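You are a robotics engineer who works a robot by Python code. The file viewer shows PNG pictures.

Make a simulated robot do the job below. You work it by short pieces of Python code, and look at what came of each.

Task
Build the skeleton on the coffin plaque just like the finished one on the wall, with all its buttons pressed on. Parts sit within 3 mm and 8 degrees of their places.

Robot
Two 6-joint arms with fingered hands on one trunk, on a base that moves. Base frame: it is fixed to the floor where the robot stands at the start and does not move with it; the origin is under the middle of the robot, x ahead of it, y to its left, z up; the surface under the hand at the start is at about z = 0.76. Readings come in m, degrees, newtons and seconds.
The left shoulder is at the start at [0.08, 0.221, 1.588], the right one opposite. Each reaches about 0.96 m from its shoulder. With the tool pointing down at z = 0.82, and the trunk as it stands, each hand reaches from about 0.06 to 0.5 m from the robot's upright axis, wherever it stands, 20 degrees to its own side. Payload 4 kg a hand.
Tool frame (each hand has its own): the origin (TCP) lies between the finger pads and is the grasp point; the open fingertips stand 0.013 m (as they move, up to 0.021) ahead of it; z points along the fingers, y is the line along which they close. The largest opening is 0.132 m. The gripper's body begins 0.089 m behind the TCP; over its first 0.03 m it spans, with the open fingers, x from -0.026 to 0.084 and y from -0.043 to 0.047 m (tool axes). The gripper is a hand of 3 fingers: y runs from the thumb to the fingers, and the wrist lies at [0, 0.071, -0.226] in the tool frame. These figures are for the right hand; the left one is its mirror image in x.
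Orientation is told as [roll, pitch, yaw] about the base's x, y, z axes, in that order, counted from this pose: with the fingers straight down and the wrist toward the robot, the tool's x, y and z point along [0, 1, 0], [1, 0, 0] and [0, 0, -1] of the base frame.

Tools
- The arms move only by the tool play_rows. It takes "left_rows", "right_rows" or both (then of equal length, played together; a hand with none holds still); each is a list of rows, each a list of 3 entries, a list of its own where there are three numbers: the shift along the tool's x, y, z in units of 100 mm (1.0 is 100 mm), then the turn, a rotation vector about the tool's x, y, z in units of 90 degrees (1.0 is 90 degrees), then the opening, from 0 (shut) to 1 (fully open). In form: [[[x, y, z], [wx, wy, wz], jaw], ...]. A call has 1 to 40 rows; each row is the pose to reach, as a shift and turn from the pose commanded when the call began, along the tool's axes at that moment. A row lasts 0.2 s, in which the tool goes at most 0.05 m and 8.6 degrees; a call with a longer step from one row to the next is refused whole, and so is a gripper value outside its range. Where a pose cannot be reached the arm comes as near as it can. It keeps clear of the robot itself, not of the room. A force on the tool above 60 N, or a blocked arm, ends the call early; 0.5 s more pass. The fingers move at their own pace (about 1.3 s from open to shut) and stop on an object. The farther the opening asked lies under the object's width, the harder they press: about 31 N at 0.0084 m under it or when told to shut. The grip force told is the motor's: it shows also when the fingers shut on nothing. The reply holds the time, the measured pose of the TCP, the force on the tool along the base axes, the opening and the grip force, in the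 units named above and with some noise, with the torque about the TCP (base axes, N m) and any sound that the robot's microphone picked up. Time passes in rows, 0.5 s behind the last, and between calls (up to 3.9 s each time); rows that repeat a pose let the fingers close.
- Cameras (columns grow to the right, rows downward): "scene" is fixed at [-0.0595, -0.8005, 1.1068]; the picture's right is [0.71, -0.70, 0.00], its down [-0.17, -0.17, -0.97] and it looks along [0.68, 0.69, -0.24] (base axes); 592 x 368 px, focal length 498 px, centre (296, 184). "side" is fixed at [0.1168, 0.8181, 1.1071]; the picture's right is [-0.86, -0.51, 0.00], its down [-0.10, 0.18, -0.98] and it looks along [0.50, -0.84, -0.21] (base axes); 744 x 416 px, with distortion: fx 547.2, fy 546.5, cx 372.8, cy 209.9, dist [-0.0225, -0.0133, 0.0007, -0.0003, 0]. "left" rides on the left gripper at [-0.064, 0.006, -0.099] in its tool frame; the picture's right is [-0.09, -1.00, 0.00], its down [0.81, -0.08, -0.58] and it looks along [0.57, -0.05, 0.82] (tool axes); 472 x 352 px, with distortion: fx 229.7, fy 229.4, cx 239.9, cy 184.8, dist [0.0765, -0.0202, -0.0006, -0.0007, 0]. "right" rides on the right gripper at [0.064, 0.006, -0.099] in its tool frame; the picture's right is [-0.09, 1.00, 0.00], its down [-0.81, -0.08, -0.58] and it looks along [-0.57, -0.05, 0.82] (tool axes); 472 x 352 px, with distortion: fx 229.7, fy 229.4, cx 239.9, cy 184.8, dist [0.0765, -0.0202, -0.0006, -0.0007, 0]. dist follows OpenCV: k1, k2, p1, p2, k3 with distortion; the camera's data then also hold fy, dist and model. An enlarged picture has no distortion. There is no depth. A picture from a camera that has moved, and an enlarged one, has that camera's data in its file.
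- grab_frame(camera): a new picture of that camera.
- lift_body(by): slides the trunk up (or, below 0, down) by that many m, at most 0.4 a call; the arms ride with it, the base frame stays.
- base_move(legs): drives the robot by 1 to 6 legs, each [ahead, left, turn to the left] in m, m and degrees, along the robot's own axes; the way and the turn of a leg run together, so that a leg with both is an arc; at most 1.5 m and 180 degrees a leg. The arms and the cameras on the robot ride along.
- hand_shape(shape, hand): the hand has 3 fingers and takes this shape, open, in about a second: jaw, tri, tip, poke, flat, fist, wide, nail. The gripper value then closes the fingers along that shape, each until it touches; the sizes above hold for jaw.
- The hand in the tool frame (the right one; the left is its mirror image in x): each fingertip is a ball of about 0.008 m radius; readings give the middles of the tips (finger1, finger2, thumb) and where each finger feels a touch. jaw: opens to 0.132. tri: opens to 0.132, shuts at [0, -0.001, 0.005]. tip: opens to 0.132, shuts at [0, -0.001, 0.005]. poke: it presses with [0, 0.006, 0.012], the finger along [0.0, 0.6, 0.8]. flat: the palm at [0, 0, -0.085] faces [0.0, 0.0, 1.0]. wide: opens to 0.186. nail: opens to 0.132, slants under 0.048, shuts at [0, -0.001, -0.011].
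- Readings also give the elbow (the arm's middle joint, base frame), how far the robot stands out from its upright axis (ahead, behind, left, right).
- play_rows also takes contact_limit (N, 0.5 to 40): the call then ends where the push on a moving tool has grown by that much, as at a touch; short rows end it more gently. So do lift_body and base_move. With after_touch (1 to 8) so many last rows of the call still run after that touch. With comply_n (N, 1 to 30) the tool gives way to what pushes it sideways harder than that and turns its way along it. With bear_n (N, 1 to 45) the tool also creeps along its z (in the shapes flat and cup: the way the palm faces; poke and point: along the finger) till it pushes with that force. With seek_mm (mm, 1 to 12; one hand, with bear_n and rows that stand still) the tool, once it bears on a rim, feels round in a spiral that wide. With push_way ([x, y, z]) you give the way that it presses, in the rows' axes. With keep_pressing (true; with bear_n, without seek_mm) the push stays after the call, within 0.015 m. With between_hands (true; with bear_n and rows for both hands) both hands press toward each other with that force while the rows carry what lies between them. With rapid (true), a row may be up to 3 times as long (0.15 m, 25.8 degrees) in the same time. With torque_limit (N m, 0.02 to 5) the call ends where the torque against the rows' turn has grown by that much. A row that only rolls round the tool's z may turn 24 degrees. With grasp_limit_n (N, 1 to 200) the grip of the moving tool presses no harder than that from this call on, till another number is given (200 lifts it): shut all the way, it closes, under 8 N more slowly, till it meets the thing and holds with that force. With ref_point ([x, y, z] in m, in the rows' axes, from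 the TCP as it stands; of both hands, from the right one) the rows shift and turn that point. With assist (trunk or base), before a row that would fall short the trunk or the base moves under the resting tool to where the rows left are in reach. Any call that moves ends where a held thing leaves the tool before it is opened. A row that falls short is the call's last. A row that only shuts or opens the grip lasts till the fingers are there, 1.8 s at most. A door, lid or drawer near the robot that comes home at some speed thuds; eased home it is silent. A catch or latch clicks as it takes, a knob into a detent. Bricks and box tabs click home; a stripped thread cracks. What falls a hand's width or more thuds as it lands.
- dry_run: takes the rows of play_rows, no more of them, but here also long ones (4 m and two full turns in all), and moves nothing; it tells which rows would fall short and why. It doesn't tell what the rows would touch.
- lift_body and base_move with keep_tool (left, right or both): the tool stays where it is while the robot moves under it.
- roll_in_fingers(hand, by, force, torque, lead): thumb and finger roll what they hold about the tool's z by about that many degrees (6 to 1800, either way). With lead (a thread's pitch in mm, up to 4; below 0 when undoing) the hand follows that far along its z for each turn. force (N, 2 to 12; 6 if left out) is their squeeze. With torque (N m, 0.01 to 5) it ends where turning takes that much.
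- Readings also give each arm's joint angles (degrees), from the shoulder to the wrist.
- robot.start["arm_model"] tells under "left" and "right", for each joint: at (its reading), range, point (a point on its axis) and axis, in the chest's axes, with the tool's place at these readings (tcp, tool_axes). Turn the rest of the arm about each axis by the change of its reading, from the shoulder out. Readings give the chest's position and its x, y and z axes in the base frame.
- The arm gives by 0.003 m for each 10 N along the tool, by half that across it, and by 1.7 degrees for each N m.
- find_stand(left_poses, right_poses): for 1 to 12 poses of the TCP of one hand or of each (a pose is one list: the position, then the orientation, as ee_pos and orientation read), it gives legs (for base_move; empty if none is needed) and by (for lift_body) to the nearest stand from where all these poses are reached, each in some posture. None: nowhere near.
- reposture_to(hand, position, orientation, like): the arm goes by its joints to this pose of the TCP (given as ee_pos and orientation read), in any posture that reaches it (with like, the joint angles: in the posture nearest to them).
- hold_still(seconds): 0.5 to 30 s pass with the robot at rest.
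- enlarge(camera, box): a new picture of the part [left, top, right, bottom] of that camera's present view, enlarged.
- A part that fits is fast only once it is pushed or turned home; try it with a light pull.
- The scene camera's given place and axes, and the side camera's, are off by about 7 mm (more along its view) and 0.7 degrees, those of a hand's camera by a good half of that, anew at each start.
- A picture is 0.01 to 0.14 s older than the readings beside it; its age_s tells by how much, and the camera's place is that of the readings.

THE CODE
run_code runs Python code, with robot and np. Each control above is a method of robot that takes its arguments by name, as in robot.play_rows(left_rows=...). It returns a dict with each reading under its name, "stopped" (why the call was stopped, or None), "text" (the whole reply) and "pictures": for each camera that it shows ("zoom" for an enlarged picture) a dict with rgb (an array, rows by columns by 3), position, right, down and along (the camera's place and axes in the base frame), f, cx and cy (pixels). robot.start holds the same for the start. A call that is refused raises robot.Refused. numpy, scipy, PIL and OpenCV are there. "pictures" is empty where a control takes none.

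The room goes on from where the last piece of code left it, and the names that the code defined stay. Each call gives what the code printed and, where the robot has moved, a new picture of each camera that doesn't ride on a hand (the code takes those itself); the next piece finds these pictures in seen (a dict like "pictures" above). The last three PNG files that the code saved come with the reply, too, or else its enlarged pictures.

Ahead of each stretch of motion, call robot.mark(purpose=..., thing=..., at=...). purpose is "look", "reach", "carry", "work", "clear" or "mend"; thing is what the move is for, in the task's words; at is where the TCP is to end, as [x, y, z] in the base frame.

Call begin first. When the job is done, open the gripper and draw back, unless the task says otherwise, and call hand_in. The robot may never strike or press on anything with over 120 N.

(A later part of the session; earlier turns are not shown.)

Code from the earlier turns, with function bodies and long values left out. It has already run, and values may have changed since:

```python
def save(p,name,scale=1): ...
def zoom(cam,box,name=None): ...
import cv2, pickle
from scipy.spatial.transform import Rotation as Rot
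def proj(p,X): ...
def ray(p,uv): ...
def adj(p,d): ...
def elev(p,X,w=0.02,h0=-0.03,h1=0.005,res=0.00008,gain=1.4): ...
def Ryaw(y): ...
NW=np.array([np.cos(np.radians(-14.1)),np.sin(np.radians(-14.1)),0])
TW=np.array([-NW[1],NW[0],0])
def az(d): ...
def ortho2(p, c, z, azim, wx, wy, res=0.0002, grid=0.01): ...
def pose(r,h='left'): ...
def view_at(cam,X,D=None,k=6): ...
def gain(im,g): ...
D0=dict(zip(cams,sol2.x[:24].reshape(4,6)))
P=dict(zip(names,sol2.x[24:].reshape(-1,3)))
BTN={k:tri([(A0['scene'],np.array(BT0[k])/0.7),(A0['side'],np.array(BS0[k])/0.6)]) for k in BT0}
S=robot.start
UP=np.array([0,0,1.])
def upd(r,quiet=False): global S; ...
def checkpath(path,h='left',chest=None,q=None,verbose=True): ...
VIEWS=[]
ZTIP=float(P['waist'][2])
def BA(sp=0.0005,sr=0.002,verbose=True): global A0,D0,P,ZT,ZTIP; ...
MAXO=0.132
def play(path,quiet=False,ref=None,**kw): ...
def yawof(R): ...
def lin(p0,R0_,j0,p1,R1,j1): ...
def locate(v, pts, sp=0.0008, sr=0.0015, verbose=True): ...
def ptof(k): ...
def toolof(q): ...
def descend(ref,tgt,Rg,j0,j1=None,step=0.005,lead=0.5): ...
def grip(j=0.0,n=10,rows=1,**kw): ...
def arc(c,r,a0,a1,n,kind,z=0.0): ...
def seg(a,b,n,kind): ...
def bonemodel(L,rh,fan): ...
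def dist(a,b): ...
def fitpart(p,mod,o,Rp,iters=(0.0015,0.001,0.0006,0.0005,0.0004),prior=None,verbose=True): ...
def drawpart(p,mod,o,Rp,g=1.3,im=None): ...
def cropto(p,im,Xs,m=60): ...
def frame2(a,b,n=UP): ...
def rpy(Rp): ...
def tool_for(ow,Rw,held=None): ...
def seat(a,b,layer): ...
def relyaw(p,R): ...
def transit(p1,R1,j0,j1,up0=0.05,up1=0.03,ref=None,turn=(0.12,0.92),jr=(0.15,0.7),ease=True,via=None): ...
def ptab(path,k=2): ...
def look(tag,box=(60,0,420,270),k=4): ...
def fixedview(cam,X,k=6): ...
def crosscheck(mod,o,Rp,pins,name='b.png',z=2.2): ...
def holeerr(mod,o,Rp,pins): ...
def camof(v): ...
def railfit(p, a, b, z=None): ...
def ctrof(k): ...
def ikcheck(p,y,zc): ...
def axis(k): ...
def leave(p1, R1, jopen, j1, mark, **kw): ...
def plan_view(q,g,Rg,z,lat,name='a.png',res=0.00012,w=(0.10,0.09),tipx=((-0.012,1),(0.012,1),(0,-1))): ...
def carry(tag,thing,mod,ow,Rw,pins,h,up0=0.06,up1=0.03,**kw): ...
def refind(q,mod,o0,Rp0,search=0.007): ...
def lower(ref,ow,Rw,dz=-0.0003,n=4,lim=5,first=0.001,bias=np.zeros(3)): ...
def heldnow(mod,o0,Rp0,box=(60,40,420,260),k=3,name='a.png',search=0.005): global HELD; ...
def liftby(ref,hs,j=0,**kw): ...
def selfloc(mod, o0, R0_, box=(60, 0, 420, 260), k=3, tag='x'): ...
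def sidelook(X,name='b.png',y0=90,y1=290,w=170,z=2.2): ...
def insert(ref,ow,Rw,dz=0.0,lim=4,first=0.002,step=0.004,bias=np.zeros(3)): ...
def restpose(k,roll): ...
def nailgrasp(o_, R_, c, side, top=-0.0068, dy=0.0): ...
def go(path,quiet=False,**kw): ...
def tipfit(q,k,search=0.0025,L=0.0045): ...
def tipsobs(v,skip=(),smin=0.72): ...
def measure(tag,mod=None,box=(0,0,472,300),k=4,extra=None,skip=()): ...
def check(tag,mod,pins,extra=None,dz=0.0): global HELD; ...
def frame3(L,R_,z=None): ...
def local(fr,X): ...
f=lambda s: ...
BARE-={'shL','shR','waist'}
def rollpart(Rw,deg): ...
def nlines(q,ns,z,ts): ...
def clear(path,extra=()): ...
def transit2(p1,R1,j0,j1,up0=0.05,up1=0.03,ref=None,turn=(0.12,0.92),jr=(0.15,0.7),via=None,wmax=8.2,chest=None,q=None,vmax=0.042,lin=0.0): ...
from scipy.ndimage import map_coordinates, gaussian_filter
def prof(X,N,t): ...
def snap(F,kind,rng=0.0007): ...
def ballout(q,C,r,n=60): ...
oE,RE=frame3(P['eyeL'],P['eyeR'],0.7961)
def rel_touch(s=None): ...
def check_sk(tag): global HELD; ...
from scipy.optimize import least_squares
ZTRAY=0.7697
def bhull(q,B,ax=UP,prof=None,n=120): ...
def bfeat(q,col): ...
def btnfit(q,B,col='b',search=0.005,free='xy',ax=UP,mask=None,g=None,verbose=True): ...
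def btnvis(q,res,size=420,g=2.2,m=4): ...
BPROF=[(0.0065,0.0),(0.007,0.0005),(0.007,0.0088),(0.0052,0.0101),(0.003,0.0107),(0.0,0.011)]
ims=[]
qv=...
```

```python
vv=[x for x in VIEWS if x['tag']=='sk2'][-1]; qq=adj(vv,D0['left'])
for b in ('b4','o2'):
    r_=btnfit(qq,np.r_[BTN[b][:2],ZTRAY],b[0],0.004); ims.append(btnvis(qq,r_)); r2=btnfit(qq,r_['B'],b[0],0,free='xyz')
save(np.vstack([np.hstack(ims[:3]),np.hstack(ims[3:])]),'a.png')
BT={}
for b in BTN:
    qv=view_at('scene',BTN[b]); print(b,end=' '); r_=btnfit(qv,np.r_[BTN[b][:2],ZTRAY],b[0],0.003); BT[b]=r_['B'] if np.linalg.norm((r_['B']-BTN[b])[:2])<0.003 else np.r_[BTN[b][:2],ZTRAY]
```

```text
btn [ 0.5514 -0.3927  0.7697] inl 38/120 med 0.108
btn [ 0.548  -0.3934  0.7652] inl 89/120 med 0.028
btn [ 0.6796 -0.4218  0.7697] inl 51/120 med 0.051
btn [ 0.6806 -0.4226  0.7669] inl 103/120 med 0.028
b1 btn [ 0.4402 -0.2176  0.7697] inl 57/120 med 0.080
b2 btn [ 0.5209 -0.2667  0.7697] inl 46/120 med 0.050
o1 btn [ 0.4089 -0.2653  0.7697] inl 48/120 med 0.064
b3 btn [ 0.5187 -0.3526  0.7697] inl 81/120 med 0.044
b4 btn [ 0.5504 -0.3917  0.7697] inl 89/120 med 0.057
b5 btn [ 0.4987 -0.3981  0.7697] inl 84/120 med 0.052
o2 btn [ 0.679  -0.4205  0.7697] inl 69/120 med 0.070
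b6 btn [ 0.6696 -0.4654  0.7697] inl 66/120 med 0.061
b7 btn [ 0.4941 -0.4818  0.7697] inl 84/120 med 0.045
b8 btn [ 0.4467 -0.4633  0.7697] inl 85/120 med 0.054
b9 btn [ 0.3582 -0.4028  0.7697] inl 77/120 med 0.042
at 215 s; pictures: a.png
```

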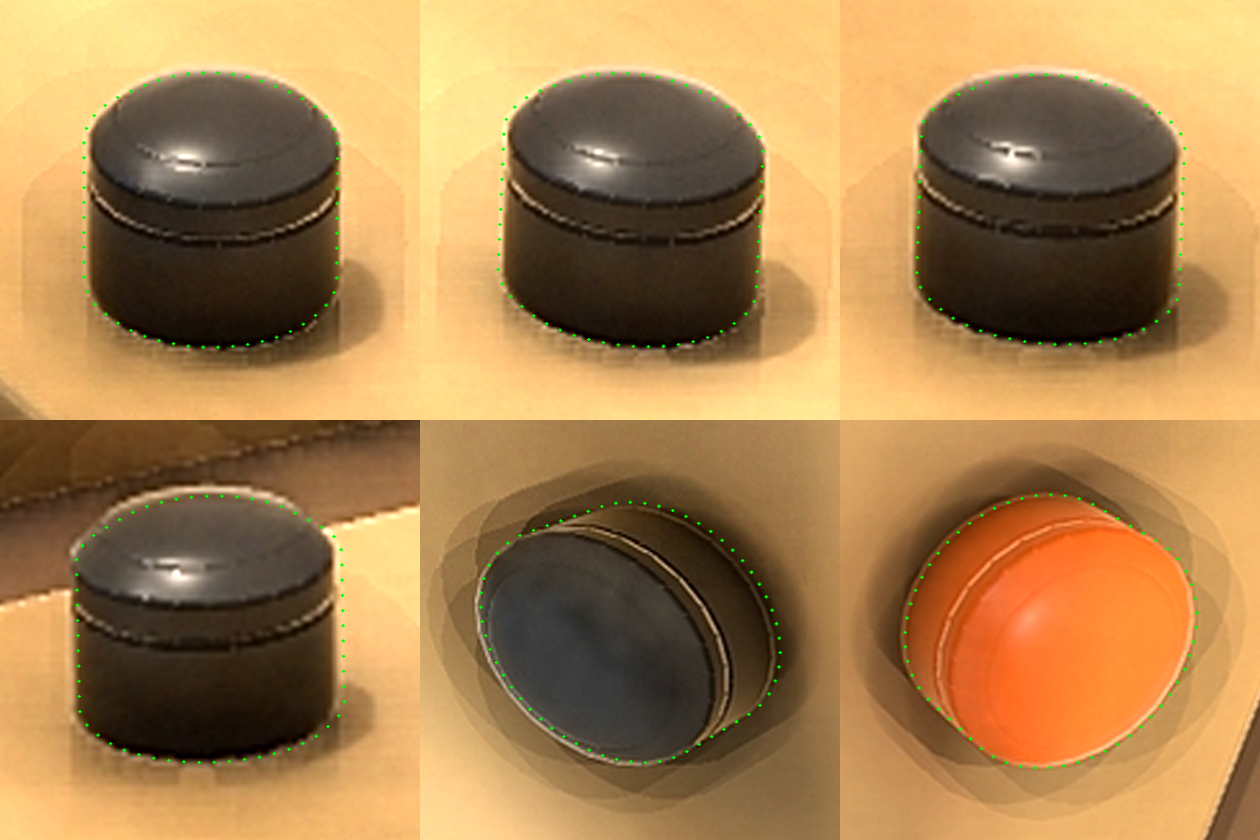

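```python
BPROF=[(0.0064,0.0),(0.0069,0.0005),(0.0069,0.0088),(0.0052,0.0101),(0.003,0.0107),(0.0,0.011)]
ZG=ZTRAY+0.0132   # true TCP height with the jaw tips on the tray
def pickpose(B,yaw,h=0.0,off=(0,0.003)):
    R=Ryaw(yaw); return np.r_[(B-R[:,0]*off[0]-R[:,1]*off[1])[:2],ZG+h],R
p1,R1=pickpose(BT['b1'],70,0.035); print(ikcheck(p1,70,1.341))
p0,Rr=pose(S); JO=0.055/MAXO
path=[(p0,Rr,JO)]+transit2(p1,R1,JO,0.8,up0=0.055,up1=0.01,turn=(0.25,0.92),jr=(0.5,0.95)); checkpath(path); clear(path); ptab(path,1)
robot.mark(purpose='reach',thing='black button',at=pickpose(BT['b1'],70)[0].tolist())
r=go(path)
r=upd(robot.hand_shape(shape='jaw',hand='left'))
v=look('b1h',(0,0,472,300),3); q=adj(v,D0['left']); ref=toolof(q)
res=btnfit(q,BT['b1'],'b',0.006); save(gain(v['rgb'],1.4),'a.png',0.8)
sidelook(oE,'b.png',w=260,z=1.3)
```

```text
{'D': 0.426, 'q6': 85, 'q7': 130, 'rel': 125, 'wall': 291}
rows 19 ikerr 0.0000 margins [ 62.  57.  24. 120.   4.  41.] maxstep [ 7.  6. 11.  2.  3.  5.] end [-27.  -8. 119.  32. -86. 130.]
wall gap 9 mm at row 0 low z [777, 818, 827, 830, 830, 825, 804] lean [1, 1, 1, 1, 1, 0, 0]
[[855, 198, 792, 0, 1, 90], [855, 198, 803, 0, 1, 90], [845, 188, 822, 0, 1, 90], [820, 162, 833, 0, 1, 90], [791, 133, 837, 0, 1, 89], [763, 105, 840, 0, 1, 89], [734, 76, 842, 0, 1, 88], [705, 47, 843, 0, 1, 86], [676, 18, 844, 0, 1, 85], [648, -11, 845, 0, 1, 83], [619, -40, 845, 0, 1, 82], [590, -69, 845, 0, 1, 80], [561, -98, 844, 0, 1, 79], [533, -126, 843, 0, 0, 77], [504, -155, 842, 0, 0, 75], [475, -184, 839, 0, 0, 73], [452, -208, 835, 0, 0, 71], [440, -220, 825, 0, 0, 70], [439, -220, 818, 0, 0, 70], [439, -220, 818, 0, 0, 70]]
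rows 19 ikerr 0.0000 margins [ 62.  57.  24. 120.   4.  41.] maxstep [ 7.  6. 11.  2.  3.  5.] end [-27.  -8. 119.  32. -86. 130.]
t 220.1 stop None pos [0.4395, -0.2213, 0.8203] rpy [0.3, 0.0, 70.1] F [0.6, 0.7, 0.6] T [0.01, -0.02, -0.01] open 0.1048 grip 0.0
  tips [[-0.0115, 0.0599, 0.005], [0.012, 0.0599, 0.0047], [-0.0001, -0.0615, 0.0042]] q [-26.9, -9.1, 0.0, 119.0, 31.9, -85.0, 130.0] chest [0.1116, -0.0542, 1.34]
  | left joints allow a turn about the tool's z of: [50.0, -30.0] | stops so far: 1
t 221.0 stop None pos [0.4396, -0.2211, 0.8202] rpy [0.3, 0.0, 70.1] F [0.0, 0.5, 0.4] T [0.0, 0.02, -0.04] open 0.1306 grip 0.1
  tips [[-0.0119, 0.0738, 0.0051], [0.0113, 0.0737, 0.0055], [-0.0006, -0.0754, 0.0039]] q [-26.9, -9.1, 0.0, 119.0, 31.9, -85.0, 130.0] chest [0.1116, -0.0542, 1.34]
  | stops so far: 1
btn [ 0.4401 -0.2183  0.7697] inl 75/120 med 0.039
at 221 s; pictures: scene, side, a.png, b.png
```

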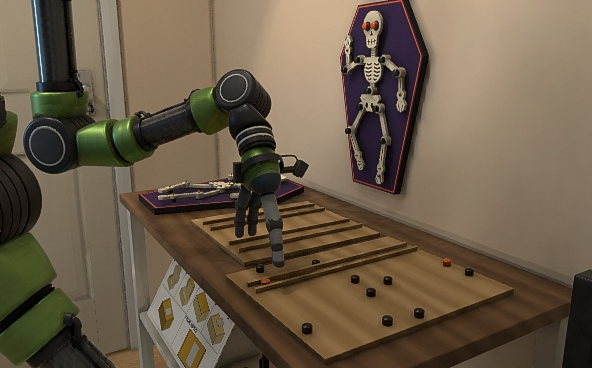

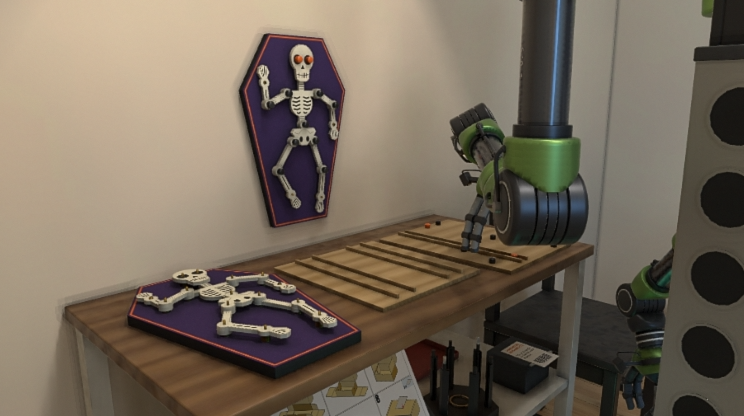

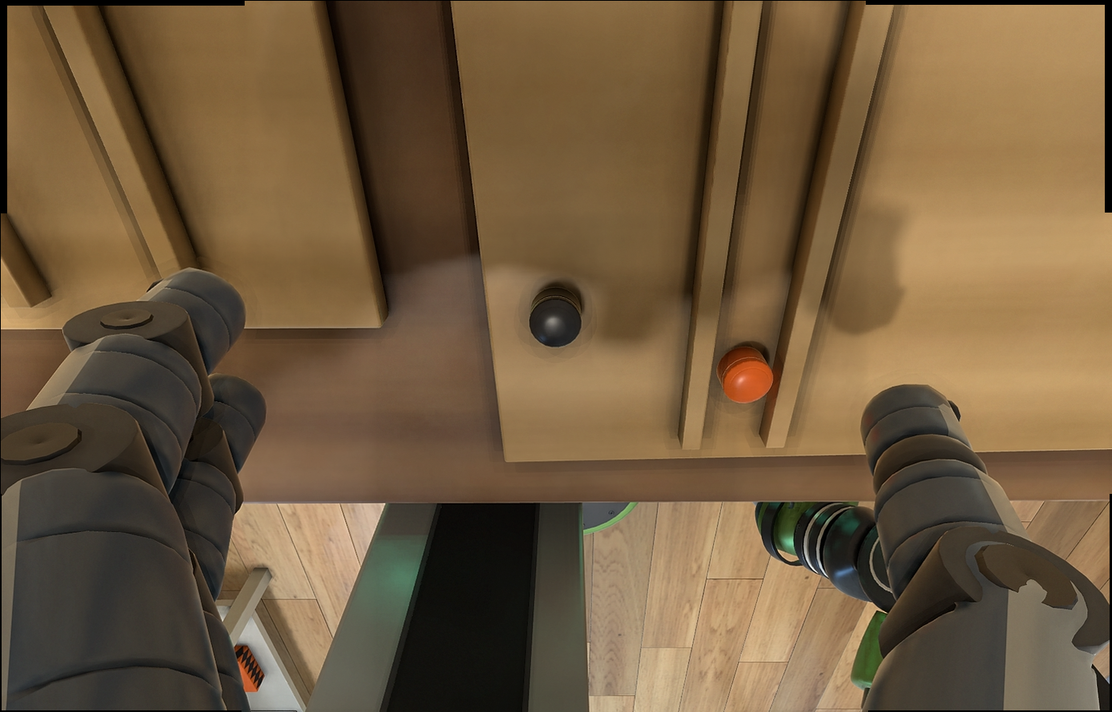

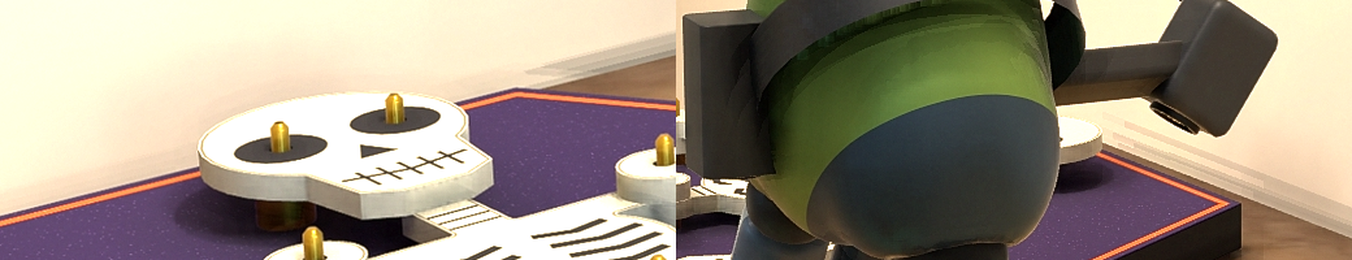

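```python
qrail=q; ro=btnfit(q,BT['o1'],'o',0.004); B=res['B']; BT['b1']=B
im=gain(ortho2(q,(ro['B']+B)/2+0.02*NW,ZTRAY+0.008,az(NW),0.15,0.12,0.00015,grid=0.01),1.4); save(im,'c.png'); print('centre',((ro['B']+B)/2+0.02*NW)@NW,((ro['B']+B)/2+0.02*NW)@TW,'o1',ro['B']@NW,ro['B']@TW,'b2',BT['b2']@NW,BT['b2']@TW)
JB=0.020/MAXO
def downto(ref,B,yaw,j0,off=(0,0.003),over=0.004,zfast=0.014):
    p1,R1=pickpose(B,yaw,-0.0014,off); p0,Rr=ref; w=Rot.from_matrix(R1@Rr.T).as_rotvec(); h0=p0[2]-p1[2]
    n=max(2,int(np.ceil((h0-zfast)/0.005)),int(np.ceil((j0-JB)*MAXO/0.02))); path=[]
    for s in np.arange(1,n+1)/n:
        u=min(1,s/0.6); path.append((np.r_[(p0+(p1-p0)*u)[:2],p1[2]+h0+(min(zfast,h0-0.002)-h0)*s],Rot.from_rotvec(w*u).as_matrix()@Rr,j0+(JB-j0)*s))
    h=path[-1][0][2]-p1[2]; m=int(np.ceil((h+over)/0.0045))
    return path+[(p1+[0,0,x],R1,JB) for x in np.linspace(h,-over,m+1)[1:]]
path=downto(ref,B,70,1.0); ptab(path,1)
r=play(path,ref=ref,contact_limit=3)
r=grip(0.0,8); rel_touch()
v=look('b1g',(150,100,330,240),6); q=adj(v,D0['left']); ref=toolof(q); res=btnfit(q,B,'b',0.004); print('in tool',np.round(ref[1].T@(res['B']-ref[0])*1000,2))
save(btnvis(q,res,800,1.8,14),'a.png'); sidelook(B,'b.png',w=200,z=1.6)
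```

```text
btn [ 0.4089 -0.2666  0.7697] inl 61/120 med 0.066
centre 0.4907563703666411 -0.1317246636210864 o1 0.46152802396904613 -0.15892371413906883 b2 0.5701880489972556 -0.13179194317156384
[[440, -221, 815, 0, 0, 70], [439, -221, 811, 0, 0, 70], [439, -221, 807, 0, 0, 70], [439, -221, 803, 0, 0, 70], [439, -221, 799, 0, 0, 70], [439, -221, 796, 0, 0, 70], [439, -221, 792, 0, 0, 70], [439, -221, 788, 0, 0, 70], [439, -221, 785, 0, 0, 70], [439, -221, 781, 0, 0, 70], [439, -221, 778, 0, 0, 70], [439, -221, 778, 0, 0, 70]]
t 223.8 stop stopped in row 11 (left hand): the force on the tool changed by as much as was asked; the commanded pose now lies on the row's line, as far along as the tool got pos [0.4394, -0.2197, 0.7811] rpy [-0.2, -0.2, 70.1] F [-0.8, 0.2, 0.3] T [0.0, -0.03, 0.0] open 0.0177 grip 10.2
  tips [[-0.0122, 0.0121, 0.002], [0.0118, 0.0119, 0.0035], [0.0003, -0.0104, 0.0016]] q [-27.3, -10.5, 0.0, 114.1, 31.7, -79.3, 126.6] chest [0.1119, -0.0545, 1.3399]
  | left_touch: [[-0.0057, 0.0081, 0.0037], -, [0.0009, -0.002, 0.0034]] | left joints allow a turn about the tool's z of: [50.0, -40.0] | stops so far: 1 | stopped in row 11 (left hand): the force on the tool changed by as much as was asked; the commanded pose now lies on the row's line, as far along as the tool got
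t 224.9 stop stopped in row 1 (left hand): the held thing left the tool; the commanded pose is now the measured one pos [0.4396, -0.22, 0.7813] rpy [-0.3, -0.1, 70.1] F [-0.5, -0.3, 0.7] T [-0.01, -0.02, -0.01] open 0.0109 grip 5.1
  tips [[-0.0123, 0.0114, 0.0036], [0.0121, 0.0113, 0.004], [0.0008, -0.0103, 0.0029]] q [-27.3, -10.4, 0.0, 114.0, 31.7, -79.2, 126.6] chest [0.1115, -0.0542, 1.34]
  | left_mean force: [-0.28, -0.16, 0.16] | left_touch: [[-0.0064, 0.0081, 0.0049], [0.0057, 0.0094, 0.0047], [-0.0002, -0.0023, 0.0047]] | right_mean force: [-0.14, 0.05, 0.14] | left joints allow a turn about the tool's z of: [50.0, -40.0] | stops so far: 1 | stopped in row 1 (left hand): the held thing left the tool; the commanded pose is now the measured one
ahead [3.3 1.9 8. ] below [1.3 0.7 1.8]
btn [ 0.4393 -0.2162  0.7697] inl 44/120 med 0.077
in tool [ 0.76  4.39 12.54]
at 225 s; pictures: scene, side, c.png, a.png, b.png
```

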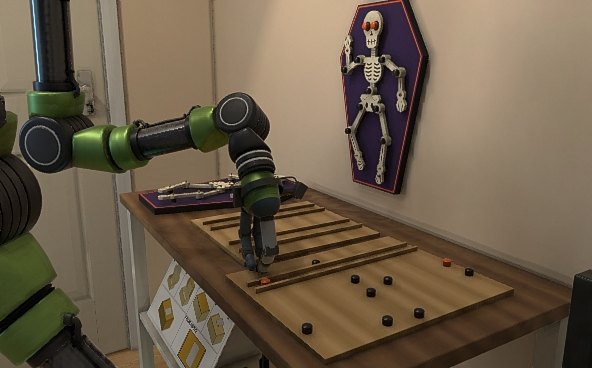

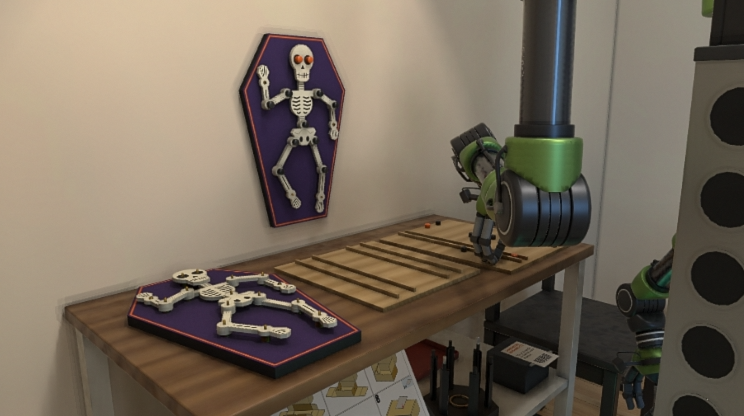

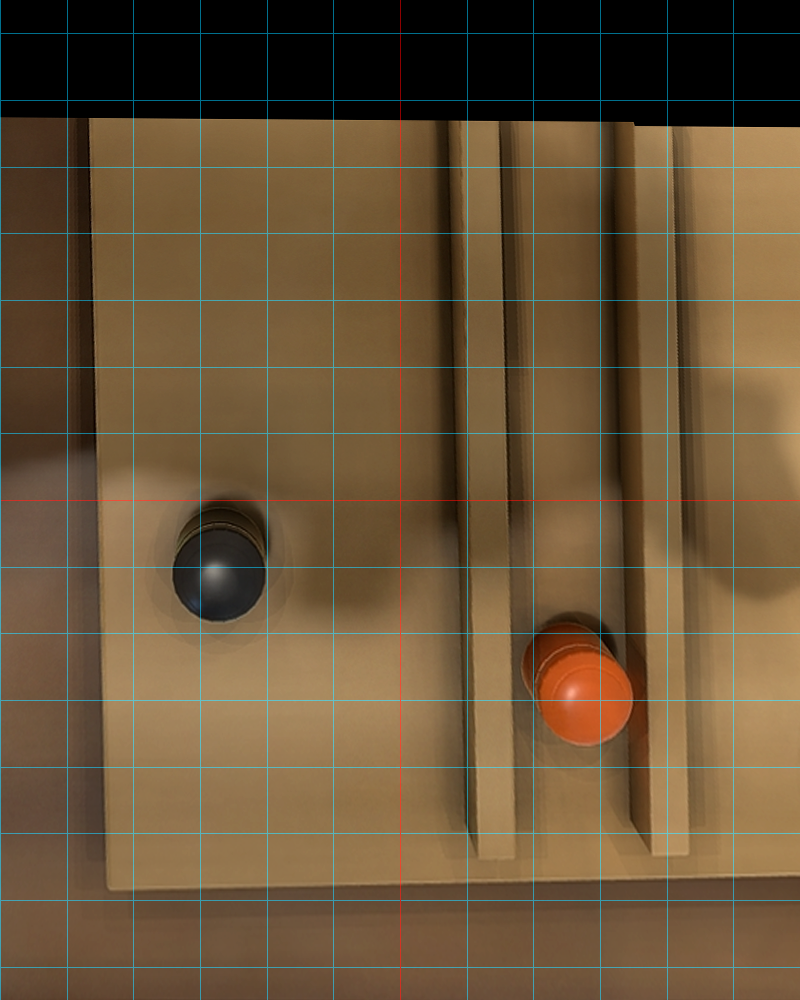

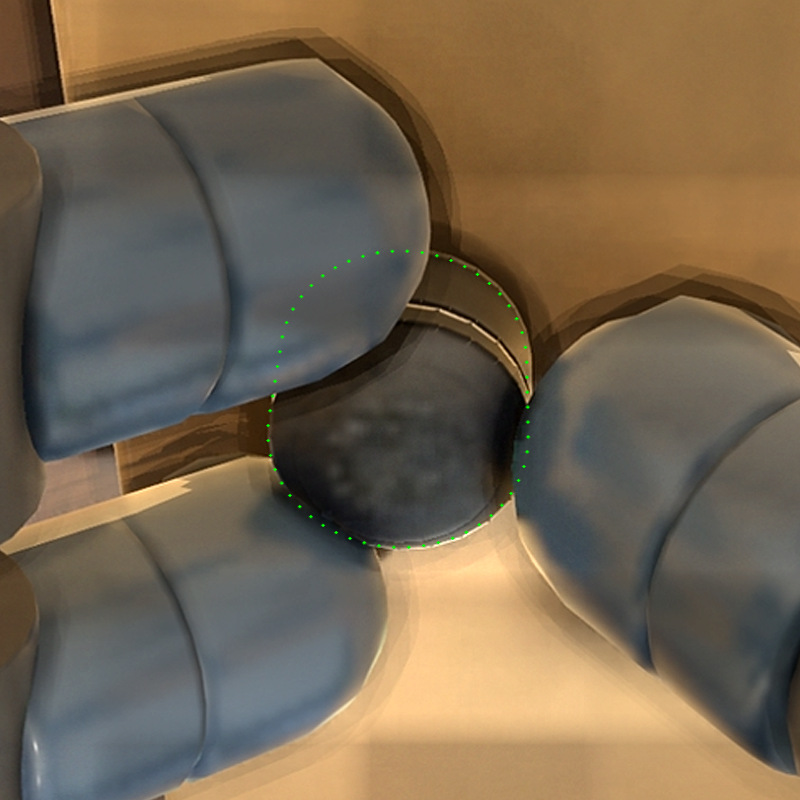

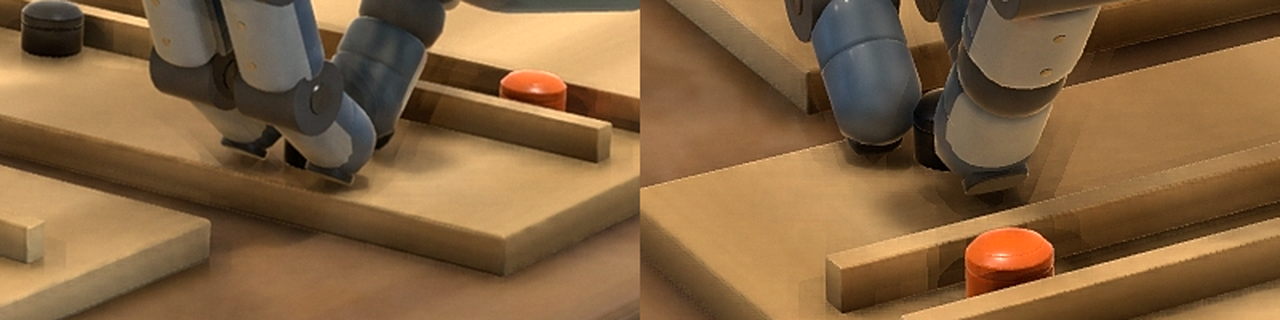

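```python
robot.mark(purpose='carry',thing='black button',at=(P['knL']+[0,0,0.007]).tolist())
r=liftby(ref,[0.0,0.002,0.006,0.012],grasp_limit_n=8); rel_touch()
v=look('b1l',(150,100,330,240),6); q=adj(v,D0['left']); ref=toolof(q)
Bh=ref[0]+ref[1]@np.array([0.0004,0.0044,0.0125]); res=btnfit(q,Bh,'b',0.003); print('in tool',np.round(ref[1].T@(res['B']-ref[0])*1000,2))
save(btnvis(q,res,800,1.8,14),'a.png'); sidelook(Bh,'b.png',w=130,z=2.6,y0=110,y1=270)
```

```text
t 226.3 stop None pos [0.4403, -0.2209, 0.7947] rpy [-0.3, -0.2, 70.1] F [0.6, -1.1, 0.4] T [-0.01, 0.01, -0.04] open 0.0093 grip 8.2
  tips [[-0.0117, 0.0103, 0.0041], [0.0122, 0.0107, 0.0045], [0.0002, -0.0092, 0.0024]] q [-27.3, -10.1, 0.0, 115.8, 31.5, -81.0, 127.7] chest [0.1116, -0.0542, 1.34]
  | left_touch: [[-0.0057, 0.0076, 0.0052], [0.0055, 0.0077, 0.0045], [0.0005, -0.002, 0.005]] | left joints allow a turn about the tool's z of: [50.0, -30.0] | stops so far: 1
ahead [2.7 3.  7.2] below [1.1 0.  2.6]
btn [ 0.4396 -0.2169  0.7826] inl 53/120 med 0.043
in tool [ 0.46  4.5  12.5 ]
at 226 s; pictures: scene, side, a.png, b.png
```

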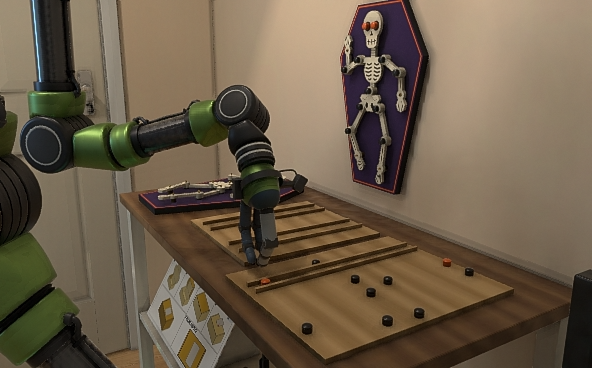

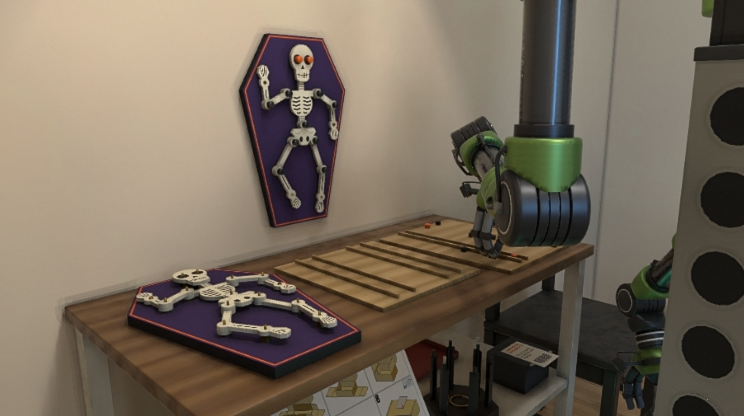

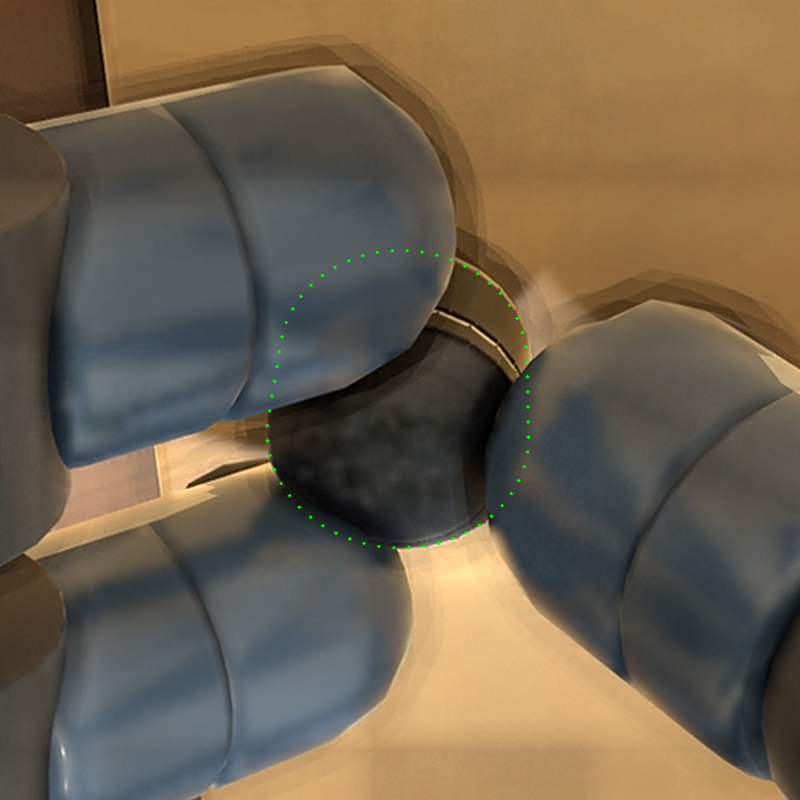

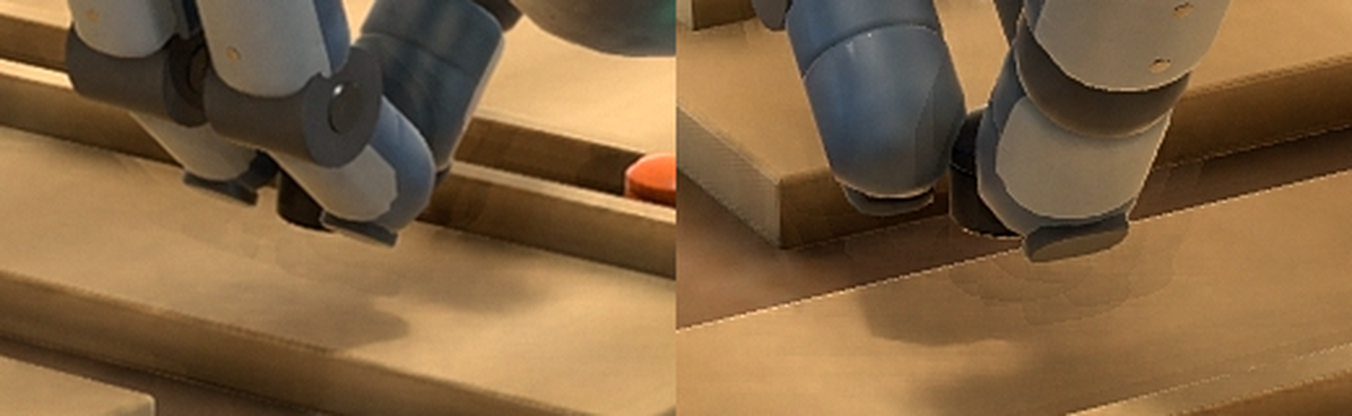

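```python
HB=np.array([0.0004,0.0045,0.0125])
def placepose(k,yaw,h,hb=None):
    hb=HB if hb is None else hb; R=Ryaw(yaw); return np.r_[P[k][:2],ZTIP+h]-R@hb,R
def bcheck(tag,k,col='b',side=True):
    global HB
    v,q,ref=measure(tag,None,box=(0,0,472,352),skip=[k]); pt,Rt=ref
    res=btnfit(q,pt+Rt@HB,col,0.002,ax=-Rt[:,2]); new=Rt.T@(res['B']-pt); print('in tool',np.round(new*1000,2),'button-pin mm',np.round((res['B']-np.r_[P[k][:2],ZTIP])*1000,2))
    im=gain(q['rgb'],1.3)
    for u in res['U'][::3]: cv2.circle(im,tuple(np.round(u).astype(int)),2,(0,255,0),-1)
    save(im,'a.png',0.55)
    if side: sidelook(P[k],'b.png',w=110,z=3,y0=110,y1=270)
    return v,q,ref,res,new
BARE.clear()
k='knL'; YP=135
p1,R1=placepose(k,YP,0.008); path=transit2(p1,R1,0,0,up0=0.05,up1=0.025); checkpath(path); clear(path)
r=go(path); rel_touch()
v,q,ref,res,new=bcheck('b1p',k)
```

```text
rows 18 ikerr 0.0000 margins [ 39.  46.  14. 121.   6.  43.] maxstep [9. 4. 5. 1. 4. 3.] end [  68.    6.  104.   41. -102.  107.]
wall gap 238 mm at row 8 low z [791, 824, 830, 831, 830, 823] lean [0, 0, 0, 0, 0, 0]
rows 18 ikerr 0.0000 margins [ 39.  46.  14. 121.   6.  43.] maxstep [9. 4. 5. 1. 4. 3.] end [  68.    6.  104.   41. -102.  107.]
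t 231.4 stop None pos [0.6468, 0.3175, 0.8218] rpy [0.1, -0.1, 135.0] F [-0.3, 0.7, 0.4] T [-0.03, -0.01, -0.01] open 0.0063 grip 8.0
  tips [[-0.0117, 0.0103, 0.0041], [0.0121, 0.0094, 0.003], [0.0001, -0.0077, 0.0032]] q [68.9, 5.3, 0.0, 104.0, 40.8, -101.9, 105.9] chest [0.1129, -0.0514, 1.3411]
  | left_touch: [[-0.0064, 0.007, 0.0054], [0.0062, 0.0076, 0.0066], [0.0, -0.003, 0.0071]] | left joints allow a turn about the tool's z of: [20.0, -70.0] | stops so far: 1
ahead [3.3 1.8 4.7] below [1.3 3.6 3.9]
[] tips ['anR', 'hipL', 'knR', 'waist']
locate n 4 dpos [ 1.05 -0.43  0.53] drot [-0.04 -0.   -0.03] res px [0.2 0.3 0.2 0.2]
btn [0.6449 0.3208 0.8085] inl 22/120 med 0.096
in tool [-0.6  5.3 12.5] button-pin mm [-0.46  0.79  6.71]
at 231 s; pictures: scene, side, a.png, b.png
```

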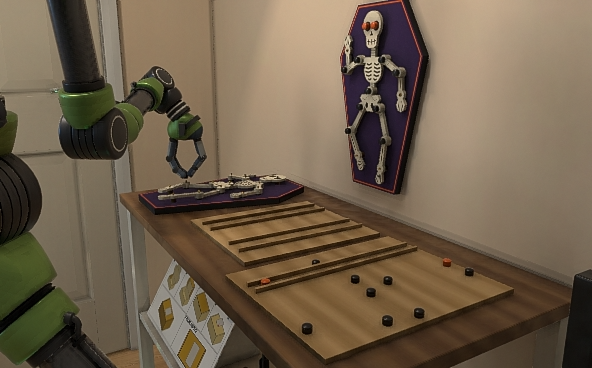

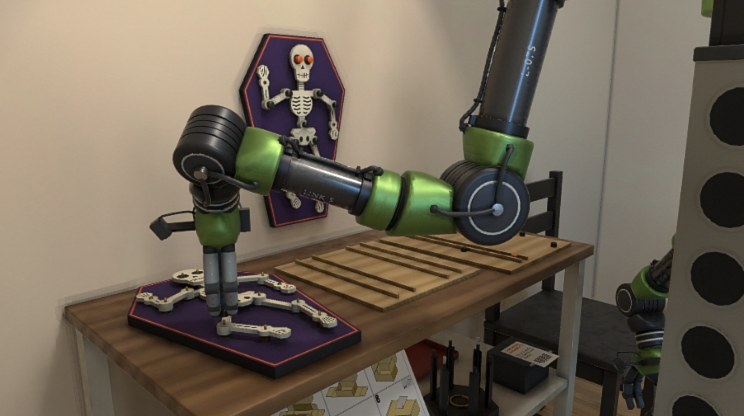

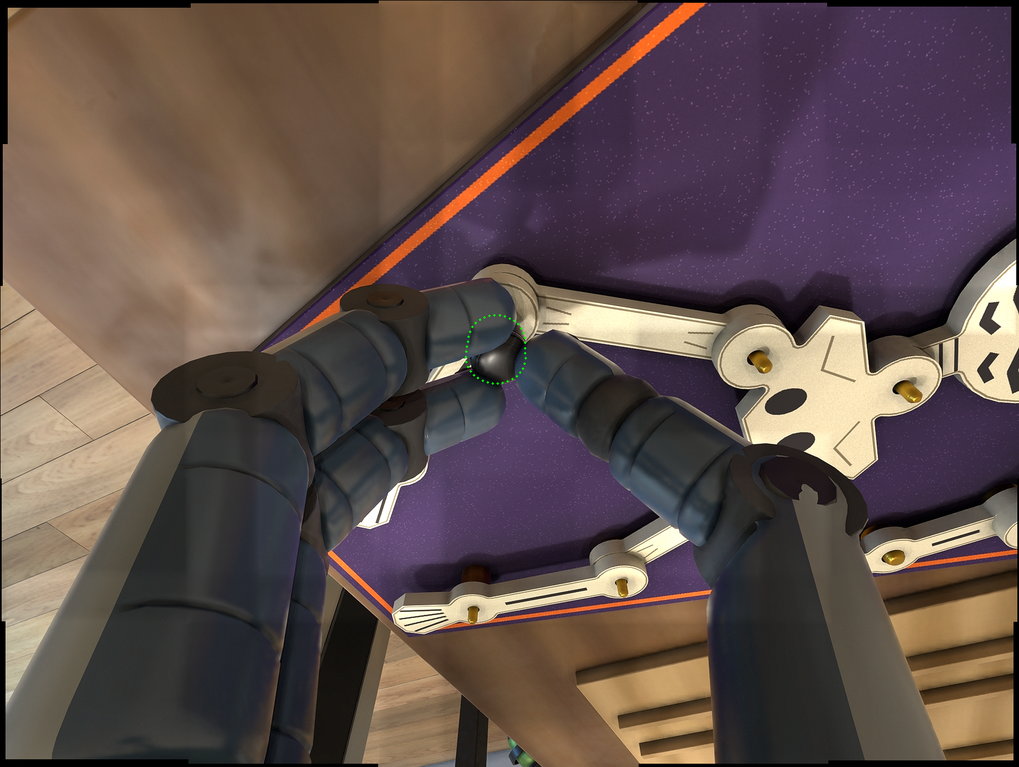

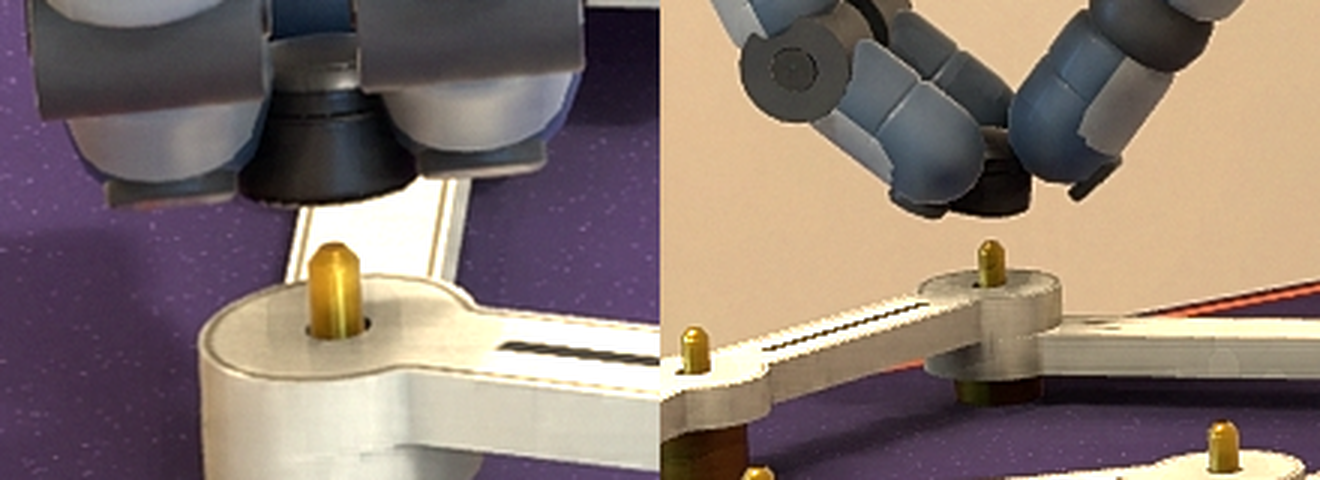

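```python
robot.mark(purpose='work',thing='black button on the knee pin',at=(ref[0]+[0,0,-0.011]).tolist())
p0,Rr=ref; pa=p0+[0.0001,-0.0006,0]
r=play([(pa+[0,0,-h],Rr,0) for h in (0.0015,0.004,0.0065,0.009,0.0115,0.014)],ref=ref,contact_limit=5); rel_touch(); print(r['text'][-600:])
v,q,ref,res,new=bcheck('b1q',k)
```

```text
t 233.5 stop stopped in row 6 (left hand): the force on the tool changed by as much as was asked; the commanded pose now lies on the row's line, as far along as the tool got pos [0.6469, 0.318, 0.8111] rpy [0.0, -0.1, 135.0] F [0.3, 1.4, 1.4] T [0.01, -0.04, -0.01] open 0.0059 grip 7.4
  tips [[-0.0119, 0.0094, 0.0046], [0.0121, 0.0094, 0.003], [0.0001, -0.0082, 0.0019]] q [68.8, 4.9, 0.0, 102.5, 40.5, -100.4, 104.8] chest [0.1128, -0.0511, 1.341]
  | left_touch: [[-0.0071, 0.0073, 0.006], [0.007, 0.0079, 0.0052], [0.0006, -0.0021, 0.0046]] | left joints allow a turn about the tool's z of: [20.0, -70.0] | heard: snap | stops so far: 1 | stopped in row 6 (left hand): the force on the tool changed by as much as was asked; the commanded pose now lies on the row's line, as far along as the tool got
ahead [2.1 1.5 6.1] below [1.4 2.2 2.7]
es: [21.6, -13.0, 0.0, 53.5, -0.4, -74.5, -1.0]
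right_elbow: [0.0448, -0.2477, 0.9672]
left joints allow a turn about the tool's z of: [20.0, -70.0]
trunk travel left (down, up): [-0.594, 0.246]
robot x, y, heading: [0.1119, -0.0544, -28.5]
stands out: [0.352, 0.29, 0.672, 0.329]
chest position: [0.1128, -0.0511, 1.341]
chest axes: [[0.8789, -0.4769, -0.0007], [0.4769, 0.8789, -0.0009], [0.001, 0.0004, 1.0]]
heard: snap
stops so far: 1
stopped in row 6 (left hand): the force on the tool changed by as much as was asked; the commanded pose now lies on the row's line, as far along as the tool got
[] tips ['anR', 'hipL', 'knR', 'waist']
locate n 4 dpos [ 0.55 -0.62  0.36] drot [0.02 0.03 0.06] res px [0.1 0.4 0.5 0.6]
btn [0.6445 0.3211 0.7973] inl 15/120 med 0.085
in tool [-0.52  6.5  12.5 ] button-pin mm [-0.91  1.12 -4.58]
at 234 s; pictures: scene, side, a.png, b.png
```

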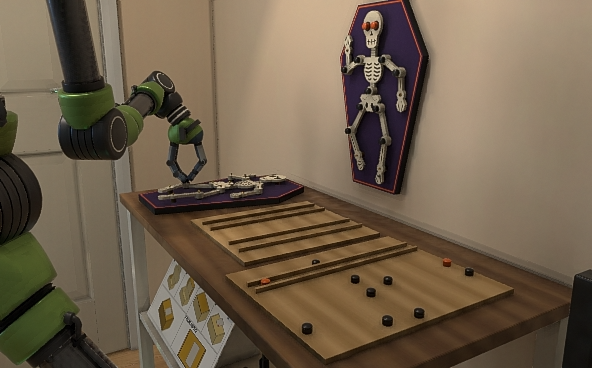

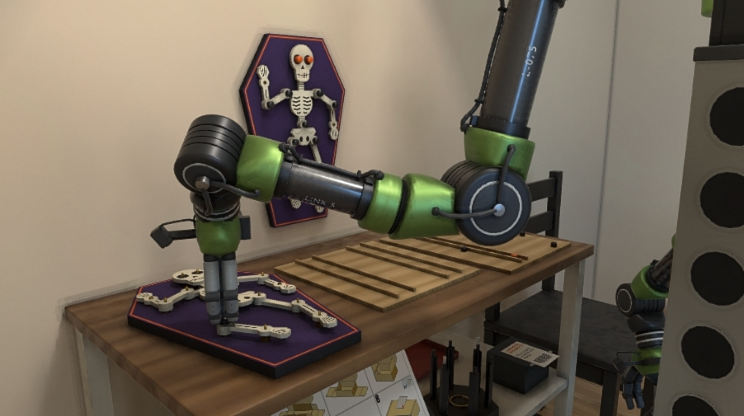

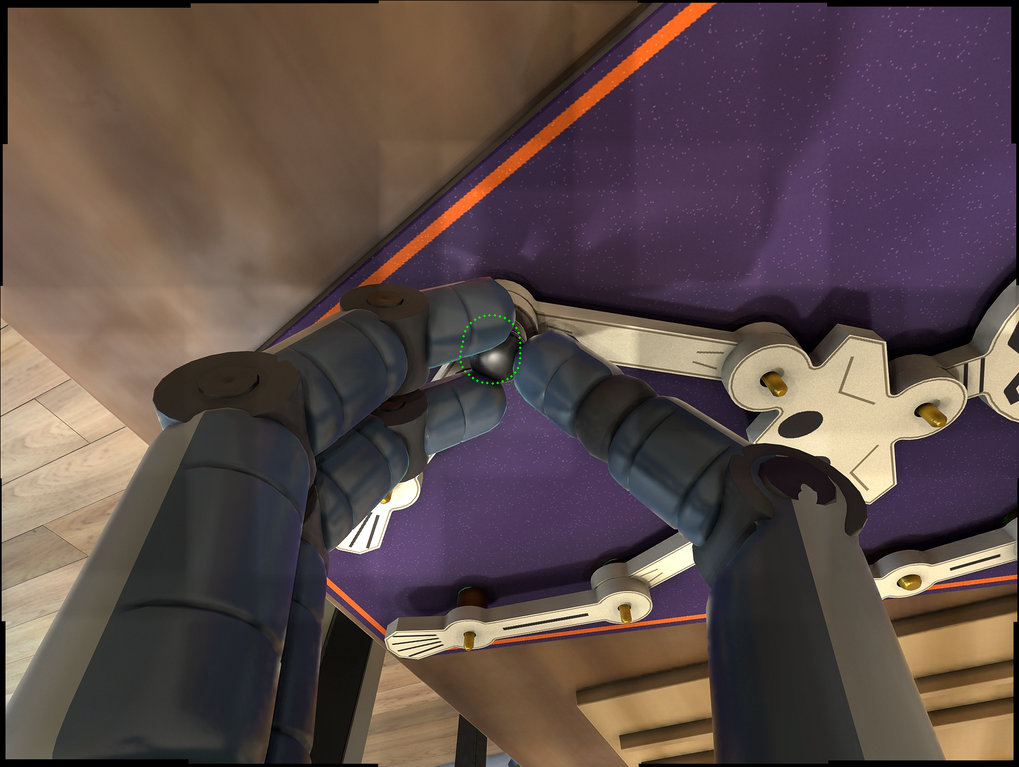

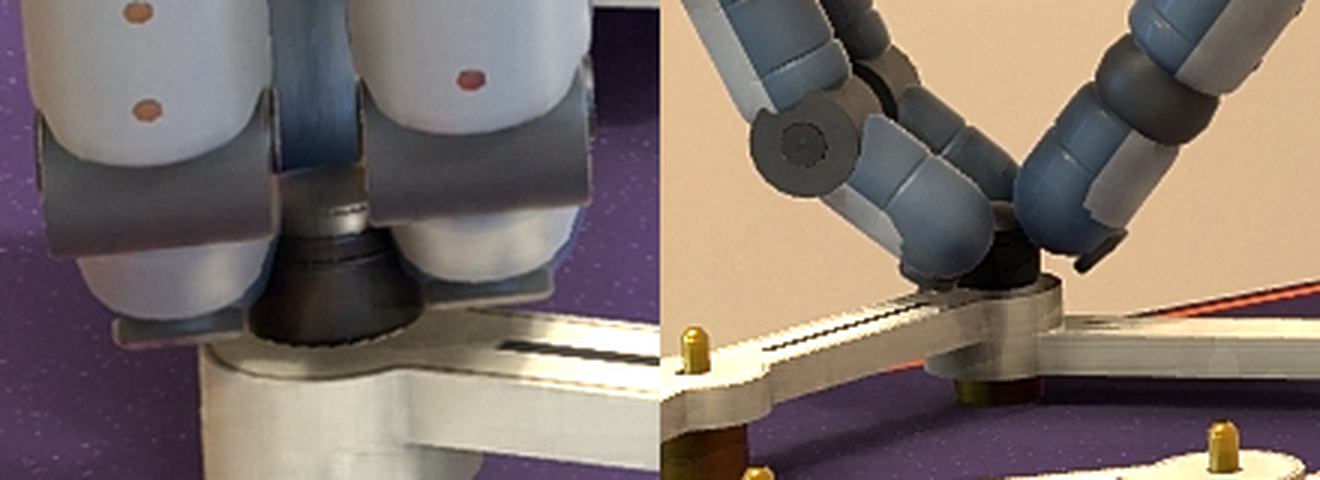

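```python
ims=[]
for cam in ('side','scene'):
    qv=view_at(cam,P[k]); ims.append(elev(qv,np.r_[P[k][:2],0.7961],w=0.036,h0=-0.012,h1=0.016,res=0.00006,gain=2.0))
    for gap,col in ((0,(0,255,0)),):
        U,N,X=bhull(qv,np.r_[P[k][:2],0.7961+gap]); Xc=np.r_[P[k][:2],0.7961]; d=Xc-qv['position']; d[2]=0; d/=np.linalg.norm(d); rr=np.array([d[1],-d[0],0])
        D_=ray(qv,U); T_=((Xc-qv['position'])@d)/(D_@d); G=qv['position']+D_*T_[:,None]-Xc
        for g in G[::2]: cv2.circle(ims[-1],(int((g@rr+0.018)/0.00006),int((0.016-g[2])/0.00006)),1,col,-1)
save(np.hstack(ims),'a.png')
a=zoom('scene',[355,15,395,40]); b=zoom('side',[285,48,325,70])
save(np.vstack([cv2.resize(gain(a['rgb'],1.4),(1100,int(1100*a['rgb'].shape[0]/a['rgb'].shape[1])),interpolation=cv2.INTER_CUBIC),cv2.resize(gain(b['rgb'],1.4),(1100,int(1100*b['rgb'].shape[0]/b['rgb'].shape[1])),interpolation=cv2.INTER_CUBIC)]),'b.png')
print(a['rgb'].shape,a['f'],b['rgb'].shape,b['f']); WA,WB=adj(a,D0['scene']),adj(b,D0['side'])
```

```text
(368, 592, 3) 7336.7 (417, 744, 3) 8484.6
at 234 s; pictures: a.png, b.png
```

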